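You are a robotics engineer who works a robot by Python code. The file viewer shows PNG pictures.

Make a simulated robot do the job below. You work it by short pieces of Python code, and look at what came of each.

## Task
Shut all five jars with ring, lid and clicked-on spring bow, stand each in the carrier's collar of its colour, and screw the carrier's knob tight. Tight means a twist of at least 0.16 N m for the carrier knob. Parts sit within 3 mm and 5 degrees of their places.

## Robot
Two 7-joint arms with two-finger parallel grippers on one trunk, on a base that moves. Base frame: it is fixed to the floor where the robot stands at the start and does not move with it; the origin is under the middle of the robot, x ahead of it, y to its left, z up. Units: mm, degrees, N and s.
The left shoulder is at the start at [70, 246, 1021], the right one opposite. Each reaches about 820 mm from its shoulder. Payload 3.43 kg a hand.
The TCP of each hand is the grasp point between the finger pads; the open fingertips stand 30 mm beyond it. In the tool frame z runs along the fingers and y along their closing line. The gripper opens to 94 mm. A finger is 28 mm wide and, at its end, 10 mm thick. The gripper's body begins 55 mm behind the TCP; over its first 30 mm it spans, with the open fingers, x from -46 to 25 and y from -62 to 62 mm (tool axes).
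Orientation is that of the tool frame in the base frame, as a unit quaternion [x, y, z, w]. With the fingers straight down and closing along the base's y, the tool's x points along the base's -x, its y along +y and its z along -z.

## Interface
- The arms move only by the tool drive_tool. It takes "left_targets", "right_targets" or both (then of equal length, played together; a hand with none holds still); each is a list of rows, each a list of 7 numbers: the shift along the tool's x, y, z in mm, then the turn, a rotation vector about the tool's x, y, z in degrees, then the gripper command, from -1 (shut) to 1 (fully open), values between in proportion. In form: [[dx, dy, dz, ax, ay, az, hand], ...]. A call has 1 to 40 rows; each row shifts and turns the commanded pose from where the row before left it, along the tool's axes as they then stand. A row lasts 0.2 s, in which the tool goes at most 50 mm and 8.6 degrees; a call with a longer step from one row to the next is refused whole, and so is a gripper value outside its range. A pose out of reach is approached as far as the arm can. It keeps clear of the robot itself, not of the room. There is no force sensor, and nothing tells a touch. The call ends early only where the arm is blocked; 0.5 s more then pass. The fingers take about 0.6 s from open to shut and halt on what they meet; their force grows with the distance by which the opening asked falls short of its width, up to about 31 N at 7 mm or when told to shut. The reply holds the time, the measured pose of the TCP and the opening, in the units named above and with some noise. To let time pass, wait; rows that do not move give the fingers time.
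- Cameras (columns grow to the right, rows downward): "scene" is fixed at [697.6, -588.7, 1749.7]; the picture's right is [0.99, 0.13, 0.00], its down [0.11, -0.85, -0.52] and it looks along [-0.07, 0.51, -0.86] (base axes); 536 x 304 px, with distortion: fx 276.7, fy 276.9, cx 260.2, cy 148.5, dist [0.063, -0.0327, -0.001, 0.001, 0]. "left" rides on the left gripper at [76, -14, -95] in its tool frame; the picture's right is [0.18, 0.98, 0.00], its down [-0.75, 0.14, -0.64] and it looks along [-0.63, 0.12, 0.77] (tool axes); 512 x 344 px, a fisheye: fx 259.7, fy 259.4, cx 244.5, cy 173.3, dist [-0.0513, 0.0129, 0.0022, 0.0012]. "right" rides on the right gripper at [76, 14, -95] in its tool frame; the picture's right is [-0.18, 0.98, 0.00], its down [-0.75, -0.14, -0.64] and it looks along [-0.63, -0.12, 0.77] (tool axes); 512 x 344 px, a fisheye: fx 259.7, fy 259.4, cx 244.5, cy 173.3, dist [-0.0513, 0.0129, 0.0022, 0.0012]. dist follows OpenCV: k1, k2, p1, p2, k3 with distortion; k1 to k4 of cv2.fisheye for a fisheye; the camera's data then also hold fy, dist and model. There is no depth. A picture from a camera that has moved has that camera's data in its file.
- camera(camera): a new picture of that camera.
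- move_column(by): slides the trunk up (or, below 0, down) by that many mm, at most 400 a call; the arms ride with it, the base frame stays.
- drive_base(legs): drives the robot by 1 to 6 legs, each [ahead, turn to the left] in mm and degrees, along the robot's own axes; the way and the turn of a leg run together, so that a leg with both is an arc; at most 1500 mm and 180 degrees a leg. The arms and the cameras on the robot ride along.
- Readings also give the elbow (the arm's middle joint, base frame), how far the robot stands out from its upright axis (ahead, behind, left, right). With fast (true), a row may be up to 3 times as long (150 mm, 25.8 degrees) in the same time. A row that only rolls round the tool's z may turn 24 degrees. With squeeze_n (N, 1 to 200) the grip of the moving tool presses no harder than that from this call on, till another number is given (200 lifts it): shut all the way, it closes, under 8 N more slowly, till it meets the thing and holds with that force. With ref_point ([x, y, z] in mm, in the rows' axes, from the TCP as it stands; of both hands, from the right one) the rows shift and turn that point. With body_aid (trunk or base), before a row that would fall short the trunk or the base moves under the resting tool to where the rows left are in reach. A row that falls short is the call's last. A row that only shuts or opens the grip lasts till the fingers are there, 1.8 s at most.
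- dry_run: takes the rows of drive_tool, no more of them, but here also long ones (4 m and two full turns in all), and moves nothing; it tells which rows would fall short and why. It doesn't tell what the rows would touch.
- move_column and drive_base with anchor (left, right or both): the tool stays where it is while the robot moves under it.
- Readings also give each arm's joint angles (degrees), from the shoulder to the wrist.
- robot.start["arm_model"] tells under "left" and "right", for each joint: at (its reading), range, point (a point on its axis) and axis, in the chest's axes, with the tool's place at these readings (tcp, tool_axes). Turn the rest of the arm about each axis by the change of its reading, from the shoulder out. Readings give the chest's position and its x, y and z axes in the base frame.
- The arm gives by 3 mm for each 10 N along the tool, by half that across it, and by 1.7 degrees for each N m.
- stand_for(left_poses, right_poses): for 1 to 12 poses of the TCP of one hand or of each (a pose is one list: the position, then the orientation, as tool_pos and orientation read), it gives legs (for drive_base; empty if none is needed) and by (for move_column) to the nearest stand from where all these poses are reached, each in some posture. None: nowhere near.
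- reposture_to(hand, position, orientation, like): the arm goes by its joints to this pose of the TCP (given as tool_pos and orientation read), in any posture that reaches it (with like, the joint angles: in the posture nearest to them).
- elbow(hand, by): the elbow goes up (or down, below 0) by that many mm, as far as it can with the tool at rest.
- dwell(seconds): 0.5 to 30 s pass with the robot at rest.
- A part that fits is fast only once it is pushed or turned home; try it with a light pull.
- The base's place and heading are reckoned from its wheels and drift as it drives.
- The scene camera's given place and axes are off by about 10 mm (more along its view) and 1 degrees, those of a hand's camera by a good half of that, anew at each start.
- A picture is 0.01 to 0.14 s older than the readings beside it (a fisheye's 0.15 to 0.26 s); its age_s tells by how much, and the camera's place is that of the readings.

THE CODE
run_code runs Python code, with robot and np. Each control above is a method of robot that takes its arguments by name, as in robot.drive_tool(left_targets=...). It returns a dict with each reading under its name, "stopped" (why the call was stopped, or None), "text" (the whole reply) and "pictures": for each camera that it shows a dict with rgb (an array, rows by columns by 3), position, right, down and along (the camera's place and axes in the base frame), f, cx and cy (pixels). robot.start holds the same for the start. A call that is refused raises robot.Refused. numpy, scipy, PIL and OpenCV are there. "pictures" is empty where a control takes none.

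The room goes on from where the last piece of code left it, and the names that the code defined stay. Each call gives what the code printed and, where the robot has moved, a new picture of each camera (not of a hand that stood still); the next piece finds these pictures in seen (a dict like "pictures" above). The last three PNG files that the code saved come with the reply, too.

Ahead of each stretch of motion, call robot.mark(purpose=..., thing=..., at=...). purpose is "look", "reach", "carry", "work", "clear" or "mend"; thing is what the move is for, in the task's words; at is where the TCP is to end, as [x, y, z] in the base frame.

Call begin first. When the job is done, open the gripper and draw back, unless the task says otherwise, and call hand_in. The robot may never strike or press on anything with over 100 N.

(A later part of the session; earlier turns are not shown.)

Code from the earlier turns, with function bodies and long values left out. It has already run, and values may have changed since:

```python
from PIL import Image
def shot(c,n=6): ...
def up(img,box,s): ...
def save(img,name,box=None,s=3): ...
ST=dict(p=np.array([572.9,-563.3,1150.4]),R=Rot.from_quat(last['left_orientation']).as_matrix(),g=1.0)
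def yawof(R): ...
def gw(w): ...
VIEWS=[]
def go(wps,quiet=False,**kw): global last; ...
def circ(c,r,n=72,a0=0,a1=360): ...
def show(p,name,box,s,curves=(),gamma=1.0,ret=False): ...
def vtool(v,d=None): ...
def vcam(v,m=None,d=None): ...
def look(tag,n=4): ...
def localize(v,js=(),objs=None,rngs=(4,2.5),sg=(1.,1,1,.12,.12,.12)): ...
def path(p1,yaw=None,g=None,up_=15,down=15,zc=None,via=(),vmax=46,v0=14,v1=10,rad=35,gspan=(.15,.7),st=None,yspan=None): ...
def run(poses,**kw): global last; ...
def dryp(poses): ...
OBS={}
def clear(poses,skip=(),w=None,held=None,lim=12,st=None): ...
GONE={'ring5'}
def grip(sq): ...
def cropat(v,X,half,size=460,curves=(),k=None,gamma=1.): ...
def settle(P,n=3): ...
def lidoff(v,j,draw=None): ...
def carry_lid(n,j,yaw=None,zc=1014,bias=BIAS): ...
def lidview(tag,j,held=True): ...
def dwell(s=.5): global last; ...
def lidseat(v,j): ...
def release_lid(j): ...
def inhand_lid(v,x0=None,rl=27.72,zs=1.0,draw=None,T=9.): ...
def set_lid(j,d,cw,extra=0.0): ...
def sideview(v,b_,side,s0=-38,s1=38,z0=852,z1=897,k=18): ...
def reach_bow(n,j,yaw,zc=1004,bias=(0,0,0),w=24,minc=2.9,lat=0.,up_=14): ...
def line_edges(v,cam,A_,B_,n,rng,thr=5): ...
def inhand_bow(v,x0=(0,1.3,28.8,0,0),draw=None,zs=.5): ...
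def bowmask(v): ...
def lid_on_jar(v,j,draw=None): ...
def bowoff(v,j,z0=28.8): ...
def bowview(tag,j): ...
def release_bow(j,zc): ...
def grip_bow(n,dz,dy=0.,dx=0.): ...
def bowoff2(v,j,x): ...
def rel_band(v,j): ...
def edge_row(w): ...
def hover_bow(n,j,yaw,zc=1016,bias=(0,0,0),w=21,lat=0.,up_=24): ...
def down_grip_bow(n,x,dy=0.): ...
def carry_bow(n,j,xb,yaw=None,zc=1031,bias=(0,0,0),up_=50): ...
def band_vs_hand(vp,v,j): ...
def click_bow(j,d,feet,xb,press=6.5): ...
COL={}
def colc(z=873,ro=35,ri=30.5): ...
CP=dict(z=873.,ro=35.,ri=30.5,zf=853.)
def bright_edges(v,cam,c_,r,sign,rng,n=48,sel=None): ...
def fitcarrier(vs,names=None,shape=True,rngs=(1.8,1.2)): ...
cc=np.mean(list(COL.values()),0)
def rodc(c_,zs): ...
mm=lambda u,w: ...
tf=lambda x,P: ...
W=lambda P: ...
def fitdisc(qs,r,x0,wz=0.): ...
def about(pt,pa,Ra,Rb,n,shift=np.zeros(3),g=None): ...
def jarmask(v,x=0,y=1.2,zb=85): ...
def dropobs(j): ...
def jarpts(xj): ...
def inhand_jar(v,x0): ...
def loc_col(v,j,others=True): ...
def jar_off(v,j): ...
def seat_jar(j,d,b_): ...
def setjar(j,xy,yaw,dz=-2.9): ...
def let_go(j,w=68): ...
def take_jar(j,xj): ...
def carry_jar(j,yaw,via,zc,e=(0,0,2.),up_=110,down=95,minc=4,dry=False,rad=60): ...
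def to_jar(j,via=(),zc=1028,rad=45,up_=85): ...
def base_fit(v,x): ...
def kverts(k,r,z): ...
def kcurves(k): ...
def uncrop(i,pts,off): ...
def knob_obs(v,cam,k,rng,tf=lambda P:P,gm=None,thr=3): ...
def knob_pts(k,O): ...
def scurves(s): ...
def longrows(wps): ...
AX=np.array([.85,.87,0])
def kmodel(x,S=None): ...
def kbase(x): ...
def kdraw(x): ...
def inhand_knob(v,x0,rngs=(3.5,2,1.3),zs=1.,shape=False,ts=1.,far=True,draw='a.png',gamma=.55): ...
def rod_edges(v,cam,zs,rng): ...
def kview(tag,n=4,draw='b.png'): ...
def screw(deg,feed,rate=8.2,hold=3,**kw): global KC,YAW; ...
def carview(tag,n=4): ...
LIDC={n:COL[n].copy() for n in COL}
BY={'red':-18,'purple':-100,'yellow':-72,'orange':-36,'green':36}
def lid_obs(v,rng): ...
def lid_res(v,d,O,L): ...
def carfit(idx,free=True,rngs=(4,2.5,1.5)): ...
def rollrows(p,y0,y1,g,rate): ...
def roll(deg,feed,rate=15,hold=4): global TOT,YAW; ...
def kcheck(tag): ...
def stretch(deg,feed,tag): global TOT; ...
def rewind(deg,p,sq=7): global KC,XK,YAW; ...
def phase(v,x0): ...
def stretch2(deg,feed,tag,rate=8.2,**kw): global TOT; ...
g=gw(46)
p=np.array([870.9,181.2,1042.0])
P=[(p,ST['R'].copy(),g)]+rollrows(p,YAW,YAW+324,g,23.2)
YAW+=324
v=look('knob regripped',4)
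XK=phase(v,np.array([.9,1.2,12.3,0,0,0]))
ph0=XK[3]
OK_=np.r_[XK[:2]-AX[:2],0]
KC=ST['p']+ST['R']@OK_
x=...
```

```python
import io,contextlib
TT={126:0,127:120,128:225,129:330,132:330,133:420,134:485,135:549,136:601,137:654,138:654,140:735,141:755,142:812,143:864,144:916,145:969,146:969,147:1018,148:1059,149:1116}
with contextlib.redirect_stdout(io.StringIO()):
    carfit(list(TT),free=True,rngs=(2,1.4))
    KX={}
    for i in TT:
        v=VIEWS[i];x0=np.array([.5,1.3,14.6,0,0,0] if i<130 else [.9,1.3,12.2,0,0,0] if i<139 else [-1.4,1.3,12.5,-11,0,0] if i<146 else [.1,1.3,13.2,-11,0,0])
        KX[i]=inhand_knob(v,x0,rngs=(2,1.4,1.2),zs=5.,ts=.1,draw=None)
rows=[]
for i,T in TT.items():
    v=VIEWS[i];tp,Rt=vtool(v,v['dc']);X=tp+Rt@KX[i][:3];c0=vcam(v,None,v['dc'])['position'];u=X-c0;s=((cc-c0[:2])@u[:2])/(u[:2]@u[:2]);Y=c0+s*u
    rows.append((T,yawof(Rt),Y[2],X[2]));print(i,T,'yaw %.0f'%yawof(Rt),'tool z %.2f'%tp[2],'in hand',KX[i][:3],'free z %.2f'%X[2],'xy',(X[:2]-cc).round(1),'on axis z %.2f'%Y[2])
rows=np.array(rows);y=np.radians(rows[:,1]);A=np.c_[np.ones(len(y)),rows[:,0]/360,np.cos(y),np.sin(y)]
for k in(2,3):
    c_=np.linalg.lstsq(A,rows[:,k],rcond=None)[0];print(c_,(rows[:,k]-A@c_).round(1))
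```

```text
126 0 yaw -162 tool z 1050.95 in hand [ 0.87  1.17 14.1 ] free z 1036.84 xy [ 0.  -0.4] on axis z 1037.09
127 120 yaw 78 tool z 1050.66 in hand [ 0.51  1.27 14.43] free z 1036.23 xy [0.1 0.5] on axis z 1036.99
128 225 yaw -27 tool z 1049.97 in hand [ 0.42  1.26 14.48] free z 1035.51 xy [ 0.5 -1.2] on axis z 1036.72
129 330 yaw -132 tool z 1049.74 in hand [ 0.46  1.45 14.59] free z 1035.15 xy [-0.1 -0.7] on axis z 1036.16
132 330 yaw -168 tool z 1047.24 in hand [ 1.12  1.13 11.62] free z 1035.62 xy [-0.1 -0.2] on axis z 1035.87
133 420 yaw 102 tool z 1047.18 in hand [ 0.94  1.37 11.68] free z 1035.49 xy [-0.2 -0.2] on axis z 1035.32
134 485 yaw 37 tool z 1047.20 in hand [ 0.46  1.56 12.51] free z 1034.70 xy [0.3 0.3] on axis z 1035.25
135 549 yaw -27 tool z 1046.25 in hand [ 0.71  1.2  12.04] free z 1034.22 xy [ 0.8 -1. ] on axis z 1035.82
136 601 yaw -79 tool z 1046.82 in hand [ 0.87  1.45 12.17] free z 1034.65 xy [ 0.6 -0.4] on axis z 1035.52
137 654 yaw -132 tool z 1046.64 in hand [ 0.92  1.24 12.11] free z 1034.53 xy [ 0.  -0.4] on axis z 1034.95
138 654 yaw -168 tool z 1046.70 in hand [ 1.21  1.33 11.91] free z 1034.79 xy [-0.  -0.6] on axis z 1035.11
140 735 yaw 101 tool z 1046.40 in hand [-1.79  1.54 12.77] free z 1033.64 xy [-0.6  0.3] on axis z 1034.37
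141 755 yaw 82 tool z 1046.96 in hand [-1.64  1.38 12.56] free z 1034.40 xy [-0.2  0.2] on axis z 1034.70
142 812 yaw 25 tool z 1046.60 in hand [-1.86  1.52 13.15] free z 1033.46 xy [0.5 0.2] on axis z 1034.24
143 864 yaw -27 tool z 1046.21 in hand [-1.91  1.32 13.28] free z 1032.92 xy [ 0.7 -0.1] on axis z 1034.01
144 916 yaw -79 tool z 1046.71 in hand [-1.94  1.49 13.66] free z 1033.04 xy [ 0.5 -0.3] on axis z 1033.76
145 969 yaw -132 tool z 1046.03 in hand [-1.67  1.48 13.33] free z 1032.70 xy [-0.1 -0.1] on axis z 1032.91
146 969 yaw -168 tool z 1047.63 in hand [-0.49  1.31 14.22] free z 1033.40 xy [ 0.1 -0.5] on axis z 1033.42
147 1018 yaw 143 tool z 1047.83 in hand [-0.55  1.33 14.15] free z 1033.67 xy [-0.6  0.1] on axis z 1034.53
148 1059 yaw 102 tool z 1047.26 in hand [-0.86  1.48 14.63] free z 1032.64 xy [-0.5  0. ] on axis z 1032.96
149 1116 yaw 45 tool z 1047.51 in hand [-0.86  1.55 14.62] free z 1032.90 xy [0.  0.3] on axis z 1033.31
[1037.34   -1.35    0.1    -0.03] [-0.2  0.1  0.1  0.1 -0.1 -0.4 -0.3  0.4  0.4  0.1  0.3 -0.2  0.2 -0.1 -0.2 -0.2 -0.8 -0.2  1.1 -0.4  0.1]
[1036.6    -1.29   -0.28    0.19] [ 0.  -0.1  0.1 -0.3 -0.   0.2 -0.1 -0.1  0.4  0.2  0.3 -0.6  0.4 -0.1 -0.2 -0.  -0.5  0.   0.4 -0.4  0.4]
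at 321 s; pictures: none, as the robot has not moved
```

```python
ph0=x[3]
for deg,tag in((57,'knob turn 17'),(57,'knob turn 18'),(63,'knob turn 19')):
    x=stretch2(deg,.05,tag)
    if abs((ph0-x[3]+18)%36-18)>3:break
    ph0=x[3]
```

```text
t 323.5 cmd [ 870.03  180.72 1041.4 ] yaw -12.0 err [ 0.67 -0.32  5.5 ] [-0.11  0.01 -0.52] w 35.5 q [140  39 -93  85  69 -79 -44] chest [176.7, -100.7, 1190.2] fk [ 0.9  -0.16  5.37]
view 150 knob turn 17 cam-cmd [-0.76 -0.55  4.98] [-0.04 -0.06 -0.36] fk-cmd [ 0.9  -0.16  5.37]
150 knob turn 17 tool [ 870.25  180.11 1046.68] z-cmd 5.28 yaw-cmd -0.38 knob [870.11 181.37] 122 0.35
w 35.5 knob [  0.09   1.13  12.98 -11.45   1.69   0.06] score 0.28
hand turned 1182.0 slip -1.0
t 325.8 cmd [ 870.13  181.2  1041.35] yaw -69.0 err [1.57 0.3  5.65] [0.29 0.22 0.03] w 35.5 q [146  39 -92  85  60 -75 -98] chest [176.6, -100.7, 1190.3] fk [1.76 0.8  5.64]
view 151 knob turn 18 cam-cmd [0.12 0.15 5.23] [ 0.25  0.18 -0.05] fk-cmd [1.76 0.8  5.64]
151 knob turn 18 tool [ 869.82  182.06 1047.02] z-cmd 5.67 yaw-cmd 0.08 knob [870.69 182.89] 179 0.55
w 35.5 knob [ -0.63   1.37  14.68 -12.52  -0.38   0.02] score 0.18
hand turned 1239.0 slip 1.1
t 328.3 cmd [ 870.63  181.36 1041.3 ] yaw -132.0 err [ 2.77 -0.36  4.9 ] [ 0.31  0.14 -0.2 ] w 35.5 q [ 155   39  -90   85   49  -71 -157] chest [176.8, -99.6, 1191.4] fk [2.6  0.77 4.86]
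view 152 knob turn 19 cam-cmd [ 0.84 -0.16  5.18] [0.37 0.14 0.01] fk-cmd [2.6  0.77 4.86]
152 knob turn 19 tool [ 870.4   183.75 1046.55] z-cmd 5.25 yaw-cmd 0.01 knob [871.47 183.28] 160 0.36
w 35.5 knob [ -0.23   1.35  14.23 -13.95  -0.02   0.06] score 0.28
hand turned 1302.0 slip 1.4
at 328 s; pictures: scene, left, b.png, a.png
```

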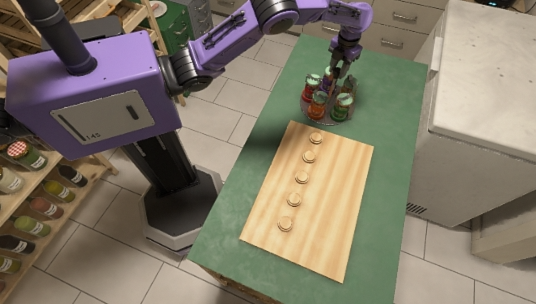

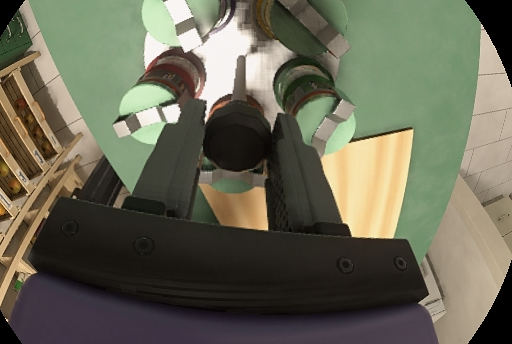

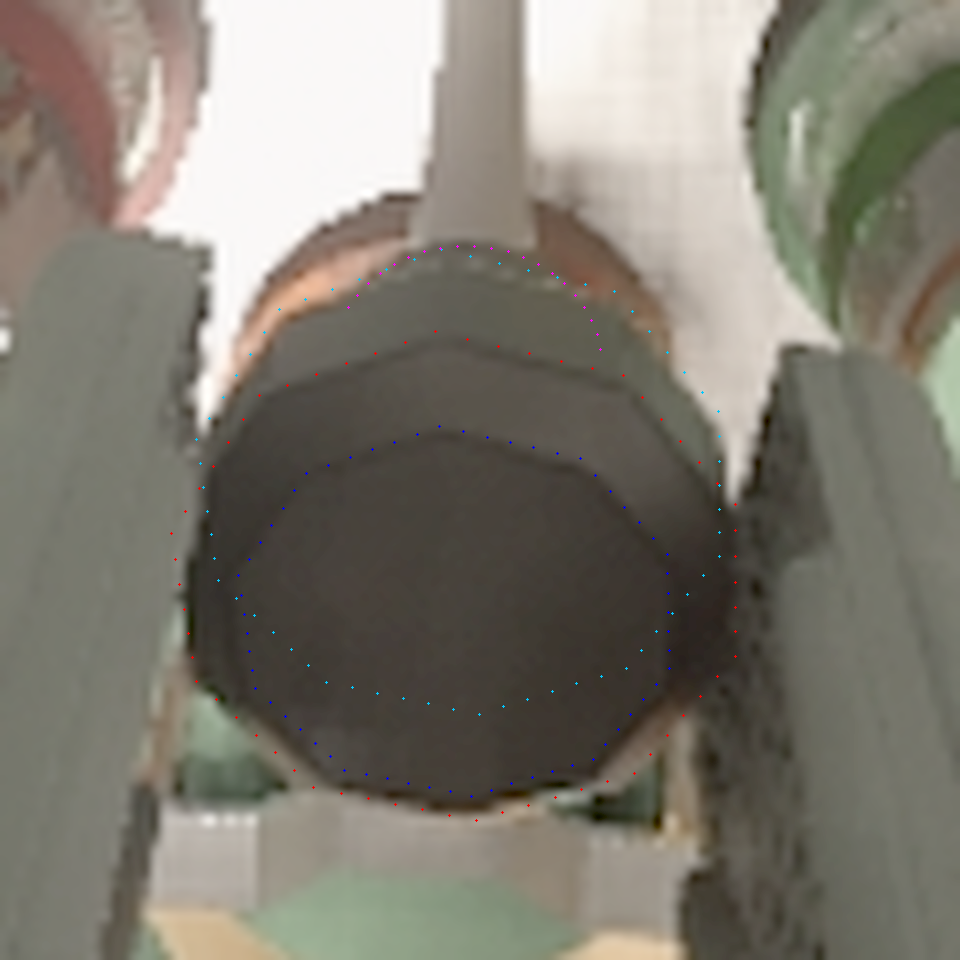

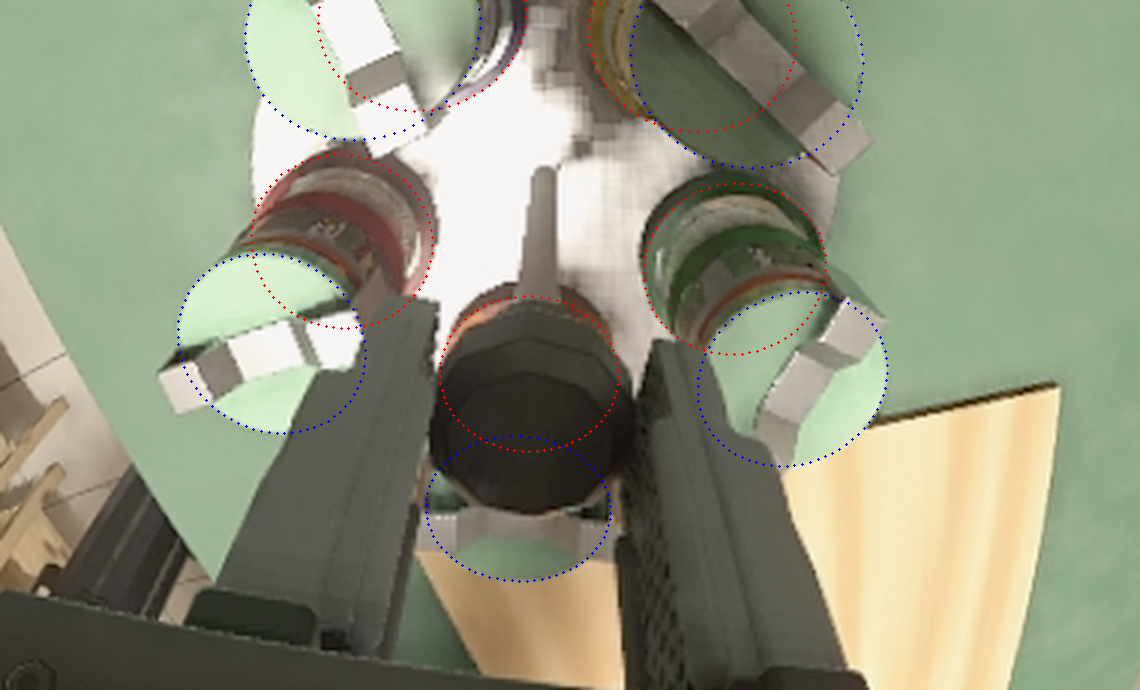

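```python
def regrip(p,deg=324,sq=10):
    global YAW,XK,ph0,OK_,KC
    g=gw(46);p=np.array(p,float);P=[(p,ST['R'].copy(),g)]+rollrows(p,YAW,YAW+deg,g,23.2);assert dryp(P)=='every row is in reach'
    robot.mark(purpose="reach",thing="carrier knob, fresh grip",at=p.tolist())
    go([(ST['p'].copy(),None,g)]);run(settle(P,2));YAW+=deg
    grip(sq);run(settle([(ST['p'].copy(),ST['R'].copy(),-1.)],1))
    v=look('knob regripped',4);carfit([len(VIEWS)-1],free=False);XK=phase(v,np.array([.5,1.2,13.5,0,0,0]));XK[4:]=0;ph0=XK[3]
    OK_=np.r_[XK[:2]-AX[:2],0];KC=ST['p']+ST['R']@OK_;print(OK_,KC);return v
v=regrip((870.4,181.2,1041.3))
assert v['w']<35.8
for deg,tag in((49,'knob turn 20'),(41,'knob turn 21'),(57,'knob turn 22')):
    x=stretch2(deg,.1,tag)
    if abs((ph0-x[3]+18)%36-18)>3:break
    ph0=x[3]
```

```text
t 329.2 cmd [ 870.63  181.36 1041.3 ] err [ 2.77 -0.96  5.5 ] rot [ 0.36  0.04 -0.35] w 45.3 q [ 155   39  -90   85   49  -71 -157] cz 1191.7
t 333.0 cmd [ 870.4  181.2 1041.3] yaw -168.0 err [ 2.9 -1.7  6. ] [ 0.24 -0.09 -0.29] w 45.3 q [128  39 -94  85  83 -87 158] chest [175.6, -101.2, 1191.3] fk [ 1.97 -1.28  6.68]
t 334.1 cmd [ 870.4  181.2 1041.3] yaw -168.0 err [ 1.8 -1.5  4.9] [ 0.23  0.02 -0.29] w 35.4 q [128  39 -94  85  83 -87 158] chest [175.6, -100.6, 1191.8] fk [ 2.21 -0.68  6.33]
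t 334.6 cmd [ 870.4  181.2 1041.3] yaw -168.0 err [ 1.8 -1.5  4.9] [ 0.23  0.02 -0.29] w 35.3 q [128  39 -94  85  83 -87 158] chest [175.8, -100.5, 1191.8] fk [ 2.05 -0.01  6.7 ]
view 153 knob regripped cam-cmd [ 2.84 -1.06  5.75] [ 0.16  0.1  -0.02] fk-cmd [ 2.05 -0.01  6.7 ]
153 knob regripped tool [ 868.31  179.29 1040.28] z-cmd -1.02 yaw-cmd 0.94 knob [869.24 178.34] 100 1.06
w 35.3 knob [  0.13   1.2   13.89 -13.11  -0.02   0.04] score 0.19
[-0.72  0.33  0.  ] [ 869.76  180.73 1041.3 ]
t 336.8 cmd [ 870.54  180.56 1041.2 ] yaw 143.0 err [ 2.06 -1.16  4.2 ] [ 0.11 -0.04 -0.09] w 35.3 q [130  39 -94  85  81 -85 109] chest [175.9, -100.6, 1191.4] fk [ 1.56 -0.63  6.52]
view 154 knob turn 20 cam-cmd [ 1.   -0.94  4.77] [ 0.17 -0.03 -0.13] fk-cmd [ 1.56 -0.63  6.52]
154 knob turn 20 tool [ 871.63  183.01 1046.93] z-cmd 5.73 yaw-cmd -0.12 knob [871.05 181.99] 150 0.36
w 35.3 knob [ -0.21   1.21  14.34 -13.08  -0.05   0.07] score 0.21
hand turned 1351.0 slip -0.0
t 338.7 cmd [ 870.23  180.09 1041.1 ] yaw 102.0 err [ 1.37 -1.79  5.5 ] [ 0.02 -0.16 -0.55] w 35.3 q [132  39 -94  85  79 -84  68] chest [175.9, -101.4, 1192.8] fk [ 1.   -0.52  6.02]
view 155 knob turn 21 cam-cmd [ 1.17 -1.3   5.96] [ 0.13  0.01 -0.39] fk-cmd [ 1.   -0.52  6.02]
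155 knob turn 21 tool [ 871.77  176.54 1052.14] z-cmd 11.04 yaw-cmd -0.67 knob [870.64 176.17] 120 1.08
w 35.3 knob [  0.22   1.24  13.68 -10.6   -0.04   0.03] score 0.19
hand turned 1392.0 slip -2.5
t 341.6 cmd [ 869.49  179.99 1041.  ] yaw 45.0 err [ 1.91 -1.09  5.4 ] [-0.04  0.11  0.18] w 35.3 q [135  39 -93  85  75 -82  12] chest [175.8, -101.1, 1192.3] fk [ 1.48 -0.8   6.35]
view 156 knob turn 22 cam-cmd [0.74 0.01 6.86] [0.02 0.08 0.23] fk-cmd [ 1.48 -0.8   6.35]
156 knob turn 22 tool [ 872.19  181.12 1047.12] z-cmd 6.12 yaw-cmd 0.18 knob [871.21 181.89] 122 0.23
w 35.3 knob [-0.07  1.22 14.69 15.93  0.    0.02] score 0.24
hand turned 1449.0 slip 9.5
at 342 s; pictures: scene, left, b.png, a.png
```

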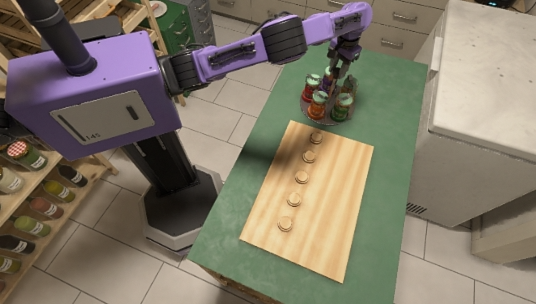

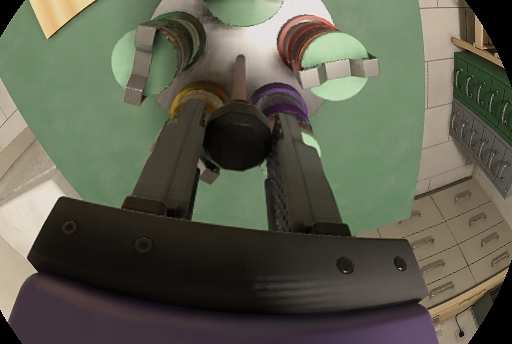

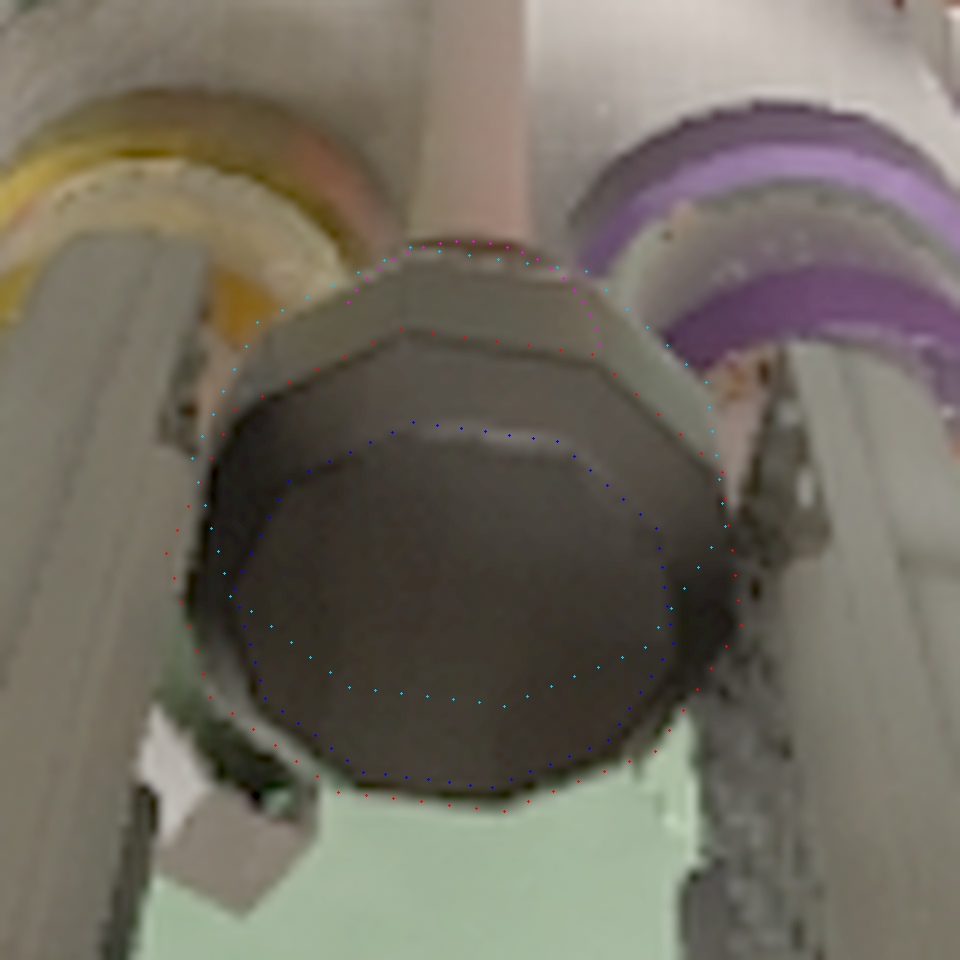

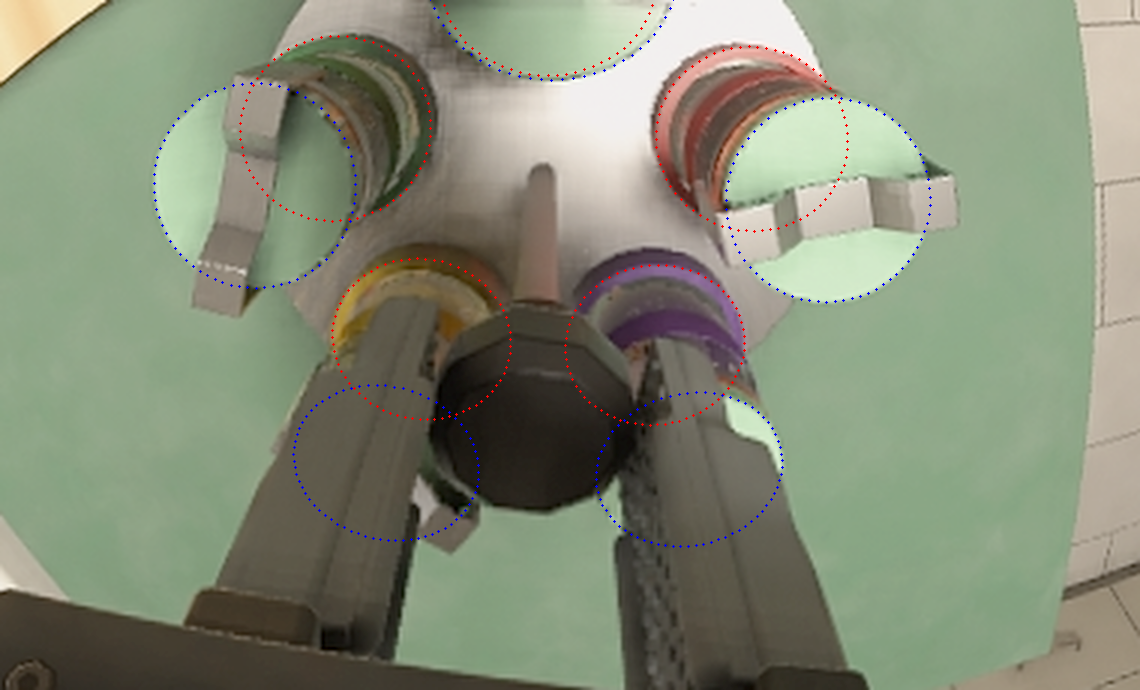

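```python
ph0=x[3];XK[:3]=x[:3]
robot.mark(purpose="work",thing="screw the carrier's knob tight",at=ST['p'].tolist())
grip(15)
x=stretch2(12,0.,'knob tighten 2',rate=3)
Image.fromarray(np.hstack([up(VIEWS[i]['rgb'],(0,0,440,230),2) for i in(156,-1)])).save('c.png')
```

```text
t 342.1 cmd [ 869.49  179.99 1041.  ] yaw 45.0 err [ 1.91 -1.09  5.4 ] [-0.04  0.11  0.18] w 35.4 q [135  39 -93  85  75 -82  12] chest [175.6, -101.0, 1192.3] fk [ 1.84 -0.7   6.72]
t 343.8 cmd [ 869.34  180.06 1041.  ] yaw 33.0 err [ 0.86 -1.46  5.9 ] [-0.1   0.33  0.35] w 34.8 q [136  39 -93  85  73 -81   1] chest [175.5, -100.9, 1192.3] fk [ 0.64 -0.98  6.51]
view 157 knob tighten 2 cam-cmd [-0.22 -0.89  6.8 ] [0.   0.21 0.31] fk-cmd [ 0.64 -0.98  6.51]
157 knob tighten 2 tool [ 870.93  180.62 1047.34] z-cmd 6.34 yaw-cmd 0.28 knob [870.26 181.69] 131 0.3
w 34.8 knob [-1.18  1.39 15.68  9.4   0.04 -0.03] score 0.29
hand turned 1461.0 slip 6.5
at 344 s; pictures: scene, left, b.png, a.png, c.png
```

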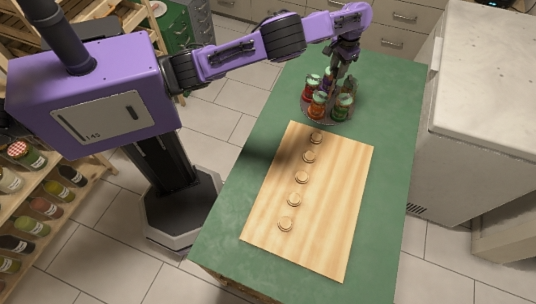

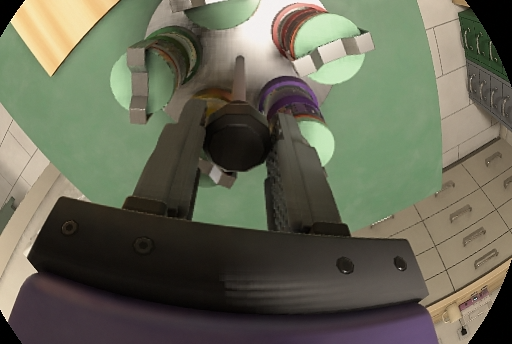

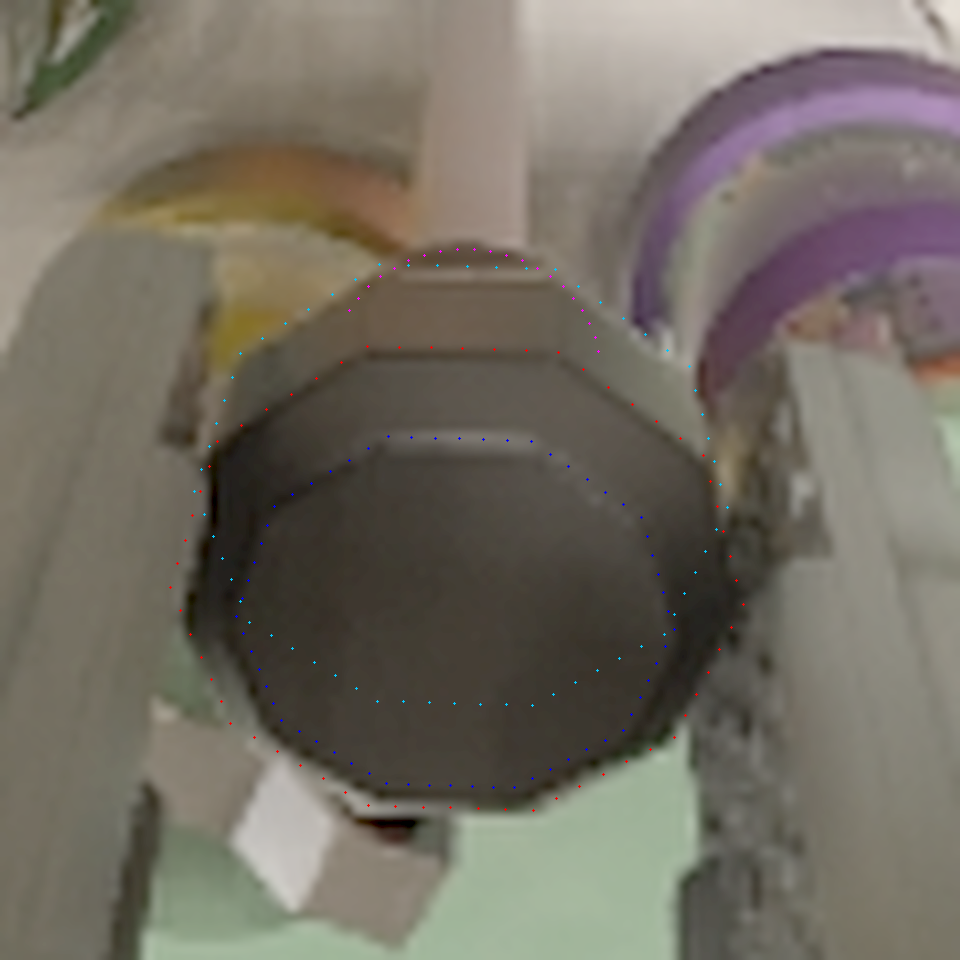

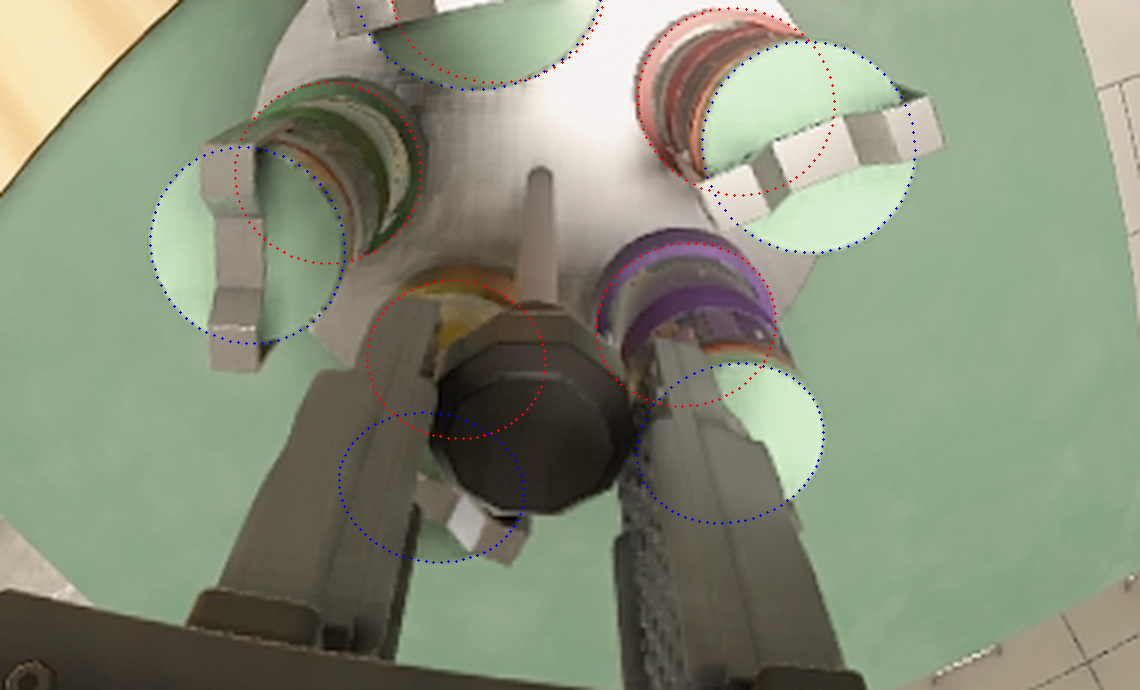

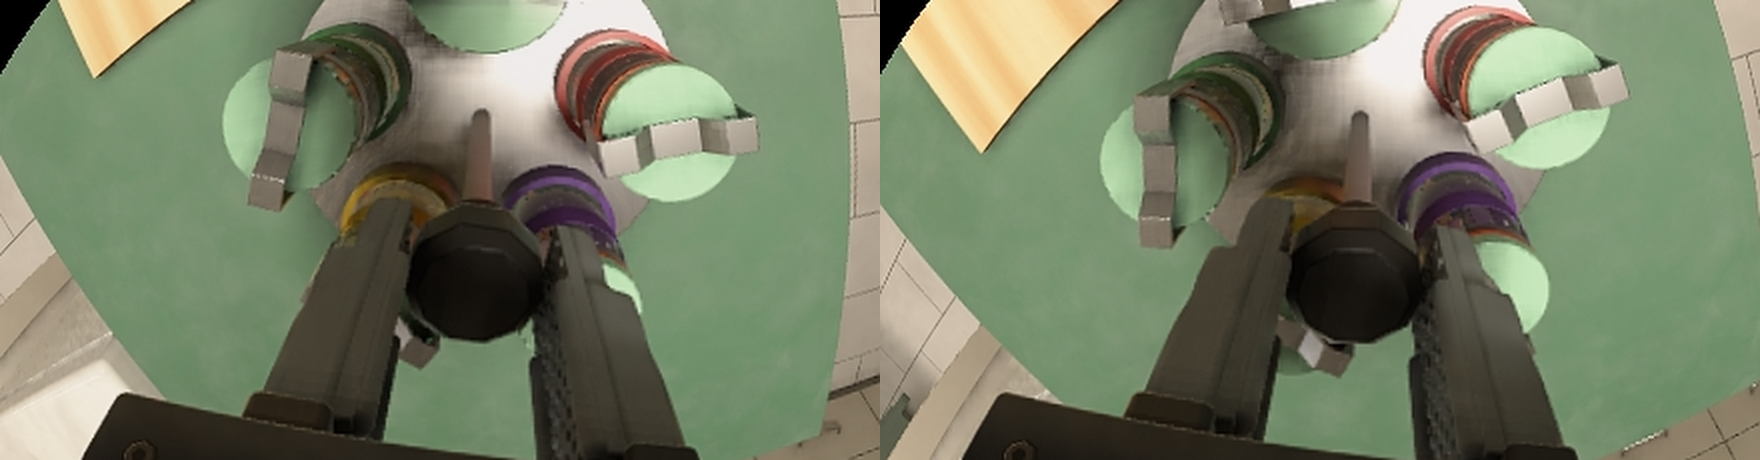

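```python
ph0=x[3];XK[:3]=x[:3]
robot.mark(purpose="work",thing="screw the carrier's knob tight",at=ST['p'].tolist())
x=stretch2(10,0.,'knob tighten 3',rate=2.5,squeeze_n=21)
```

```text
t 345.5 cmd [ 869.23  180.15 1041.  ] yaw 23.0 err [ 0.97 -1.35  6.  ] [0.09 0.14 0.77] w 34.9 q [136  39 -93  85  73 -81  -9] chest [176.3, -100.1, 1192.2] fk [1.5  0.18 6.48]
view 158 knob tighten 3 cam-cmd [-1.16 -0.82  6.66] [0.16 0.24 0.96] fk-cmd [1.5  0.18 6.48]
158 knob tighten 3 tool [ 870.93  180.37 1047.35] z-cmd 6.35 yaw-cmd 0.84 knob [871.4  182.21] 161 0.41
w 34.9 knob [-0.87  1.33 15.74  5.84 -0.03 -0.04] score 0.34
hand turned 1471.0 slip 3.6
at 346 s; pictures: scene, left, b.png, a.png
```

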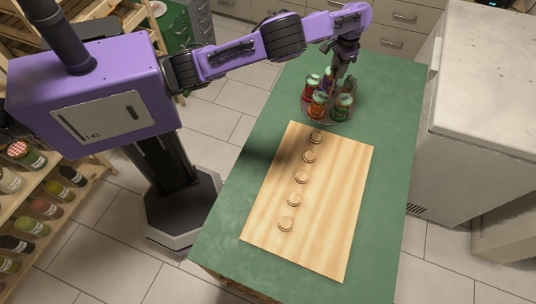

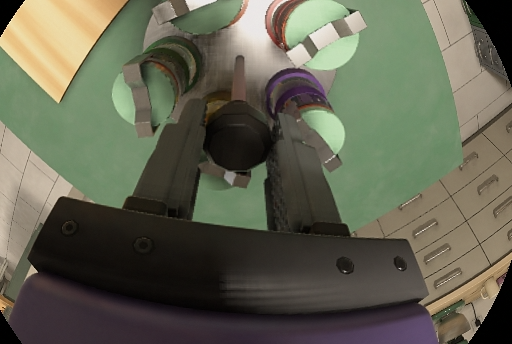

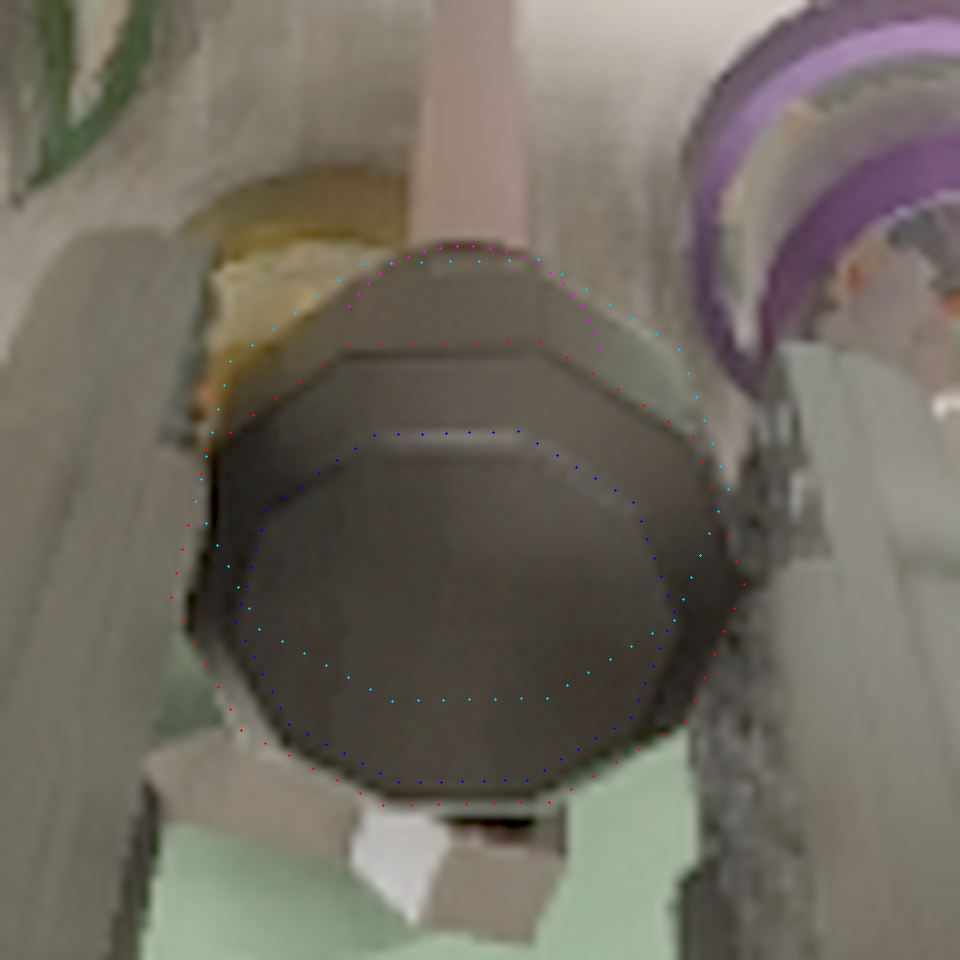

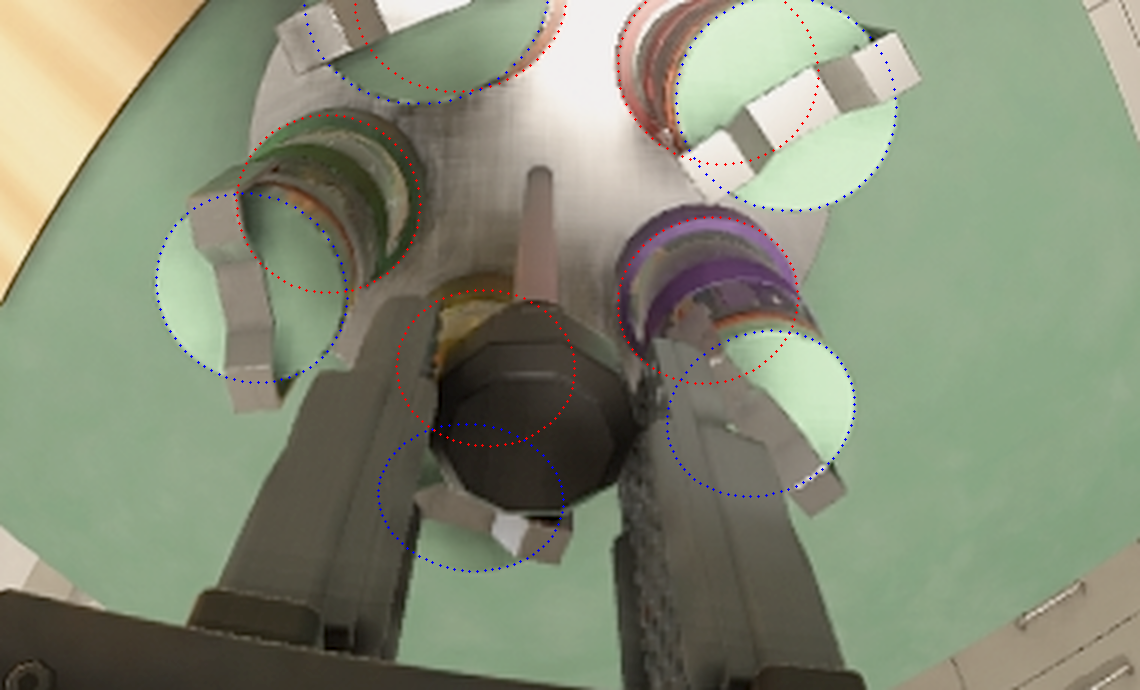

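```python
tg=np.array([770.,135.,1170.])
OBS['knob']=(*cc,18,1036)
s=dict(ST);s['g']=gw(60);P=path(tg,None,1.0,up_=60,down=0,zc=1105,vmax=42,v0=14,v1=12,rad=40,gspan=(.2,.7),st=s);print(clear(P,[],st=s),dryp(P))
robot.mark(purpose="clear",thing="carrier knob",at=tg.tolist())
go([(ST['p'].copy(),None,gw(60))],squeeze_n=200);run(settle(P,3))
v=look('final',6);save(v['rgb'],'a.png',None,3)
sc=shot('scene',6);save(sc['rgb'],'b.png',(230,40,410,290),5)
```

```text
{('knob', 'finger'): (10.9, [869.0, 180.0, 1058.0])} every row is in reach
t 346.9 cmd [ 869.23  180.15 1041.  ] err [ 2.37 -1.35  7.4 ] rot [ 0.27 -0.18 -0.16] w 59.7 q [136  39 -93  85  73 -81 -10] cz 1191.4
t 349.2 cmd [ 770.  135. 1170.] yaw 23.0 err [ 2.  -0.1  7.1] [ 0.38 -0.16 -0.16] w 93.7 q [ 141   13 -107  106   70  -94  -10] chest [177.4, -100.9, 1191.3] fk [ 2.41 -0.33  5.77]
view 159 final cam-cmd [ 1.24 -0.38  6.59] [ 0.29 -0.41 -0.22] fk-cmd [ 2.41 -0.33  5.77]
at 349 s; pictures: scene, left, a.png, b.png
```

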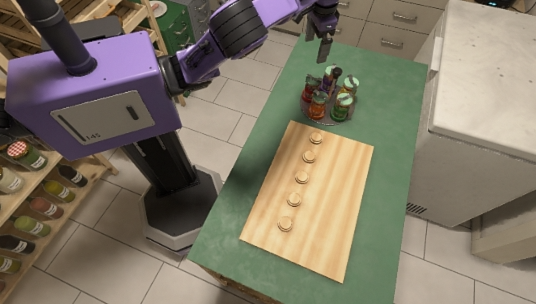

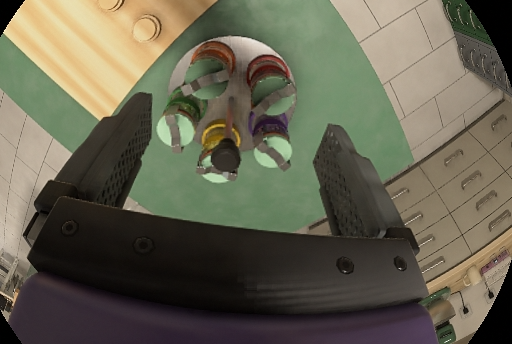

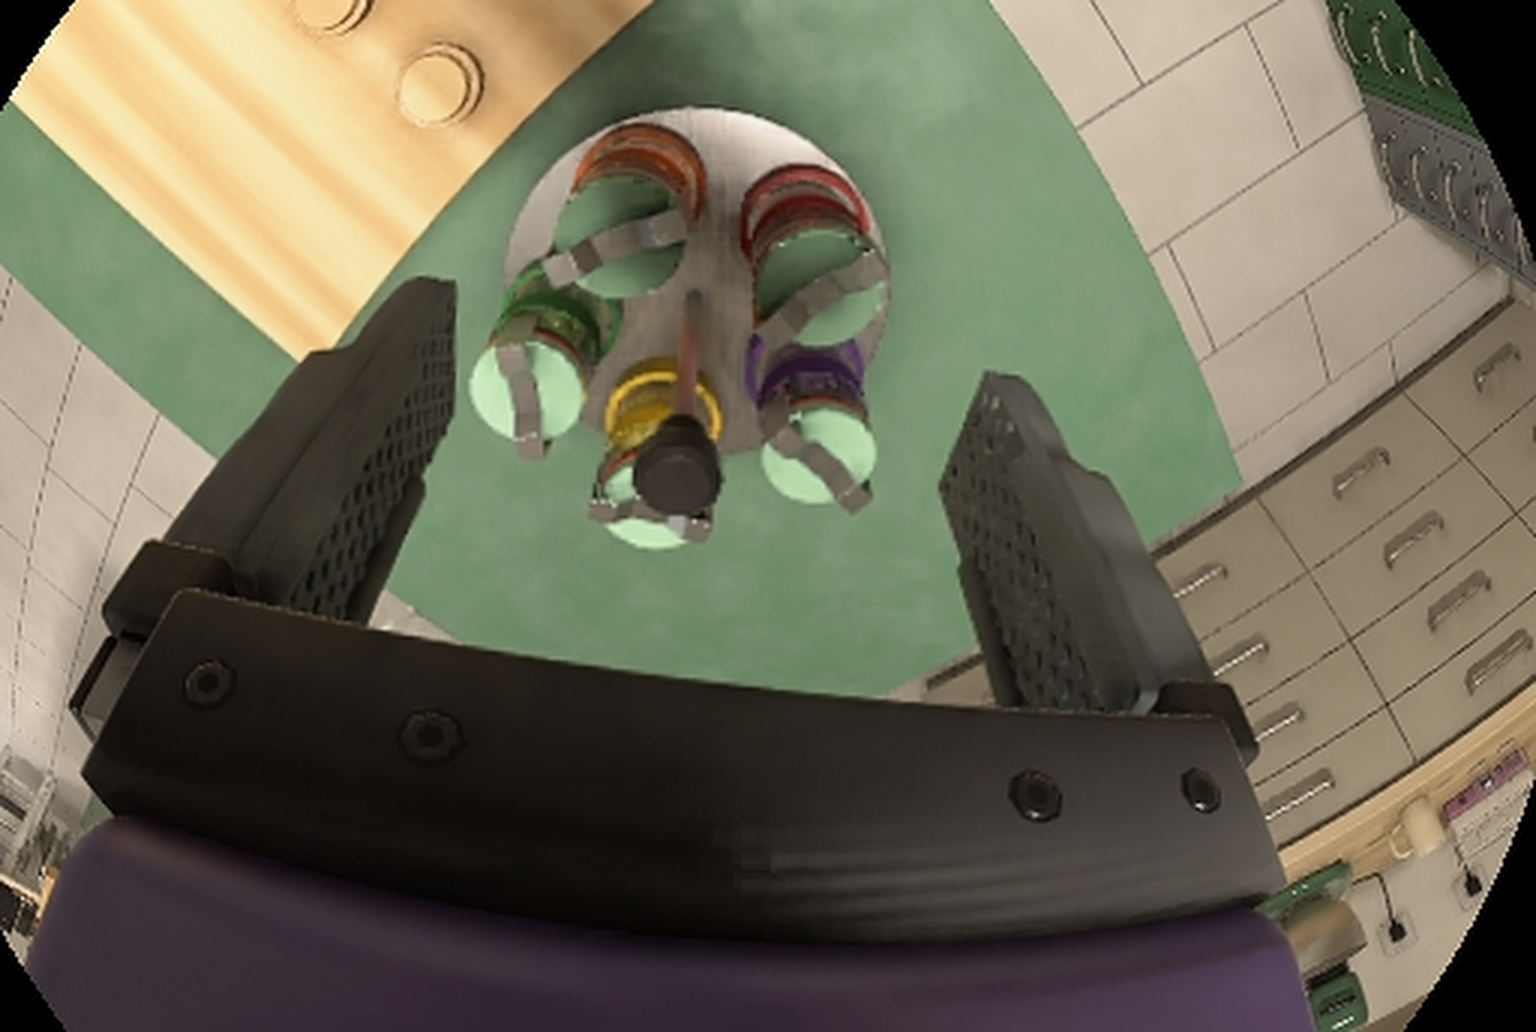

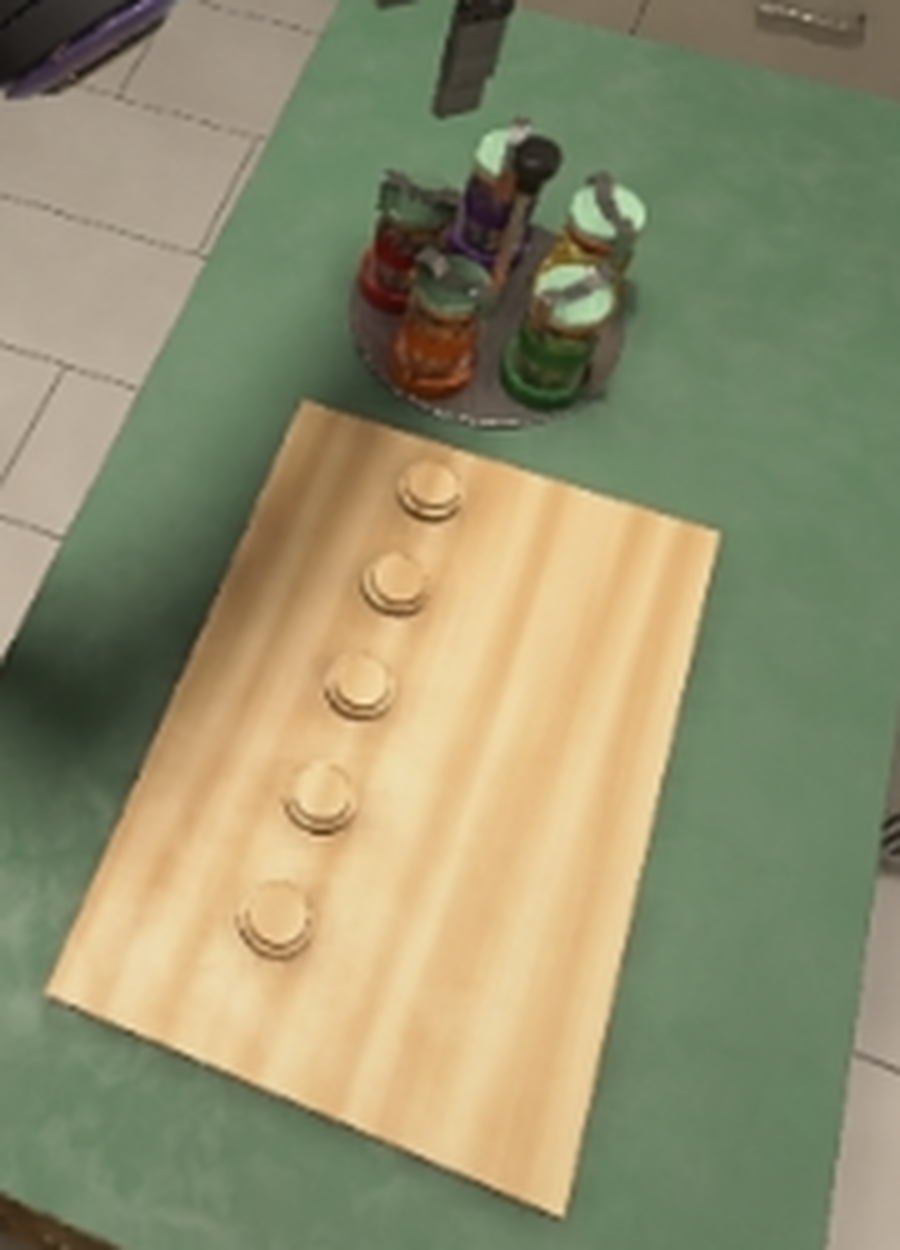

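```python
def bowcurve(n):
    u=np.array([np.cos(np.radians(BY[n])),np.sin(np.radians(BY[n]))]);p_=np.array([-u[1],u[0]]);c_=LIDC[n]
    return np.array([np.r_[c_+u*a+p_*b,970.1] for a in(-30.9,-17.3,17.3,30.9) for b in np.linspace(-6.5,6.5,5)])
ims=[]
for n,i in(('red',141),('purple',143),('yellow',151),('orange',143),('green',152),('red',152),('purple',158),('yellow',148),('orange',151),('green',156)):
    v=dict(VIEWS[i]);v['d']=v['dc'];ims.append(cropat(v,np.r_[COL[n],935],48,size=400,gamma=.75,curves=[bowcurve(n),circ(np.r_[LIDC[n],958.7],27.7,40)]))
Image.fromarray(np.vstack([np.hstack(ims[:5]),np.hstack(ims[5:])])).save('a.png')
v=VIEWS[159];v['skip']=set(GONE);localize(v,[],rngs=(4,2.5),sg=(2,2,2,.15,.15,.15))
show(vcam(v),'b.png',(140,20,320,200),6,[np.vstack([circ(np.r_[COL[n],CP['z']],CP['ro']) for n in COL]),np.vstack([circ(np.r_[LIDC[n],958.7],27.7) for n in COL]),circ(np.r_[cc,1031.7],17.7,30)],gamma=.75)
print({n:(LIDC[n]-COL[n]).round(1).tolist() for n in COL})
```

```text
loc final tool [ 770.45  135.07 1177.57] tool-cmd [0.45 0.07 7.57] n 72 med 0.38
{'red': [-0.2, -0.7], 'orange': [-1.3, 0.1], 'green': [-0.8, -0.5], 'yellow': [-1.0, 0.5], 'purple': [-0.8, -0.1]}
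at 349 s; pictures: a.png, b.png
```

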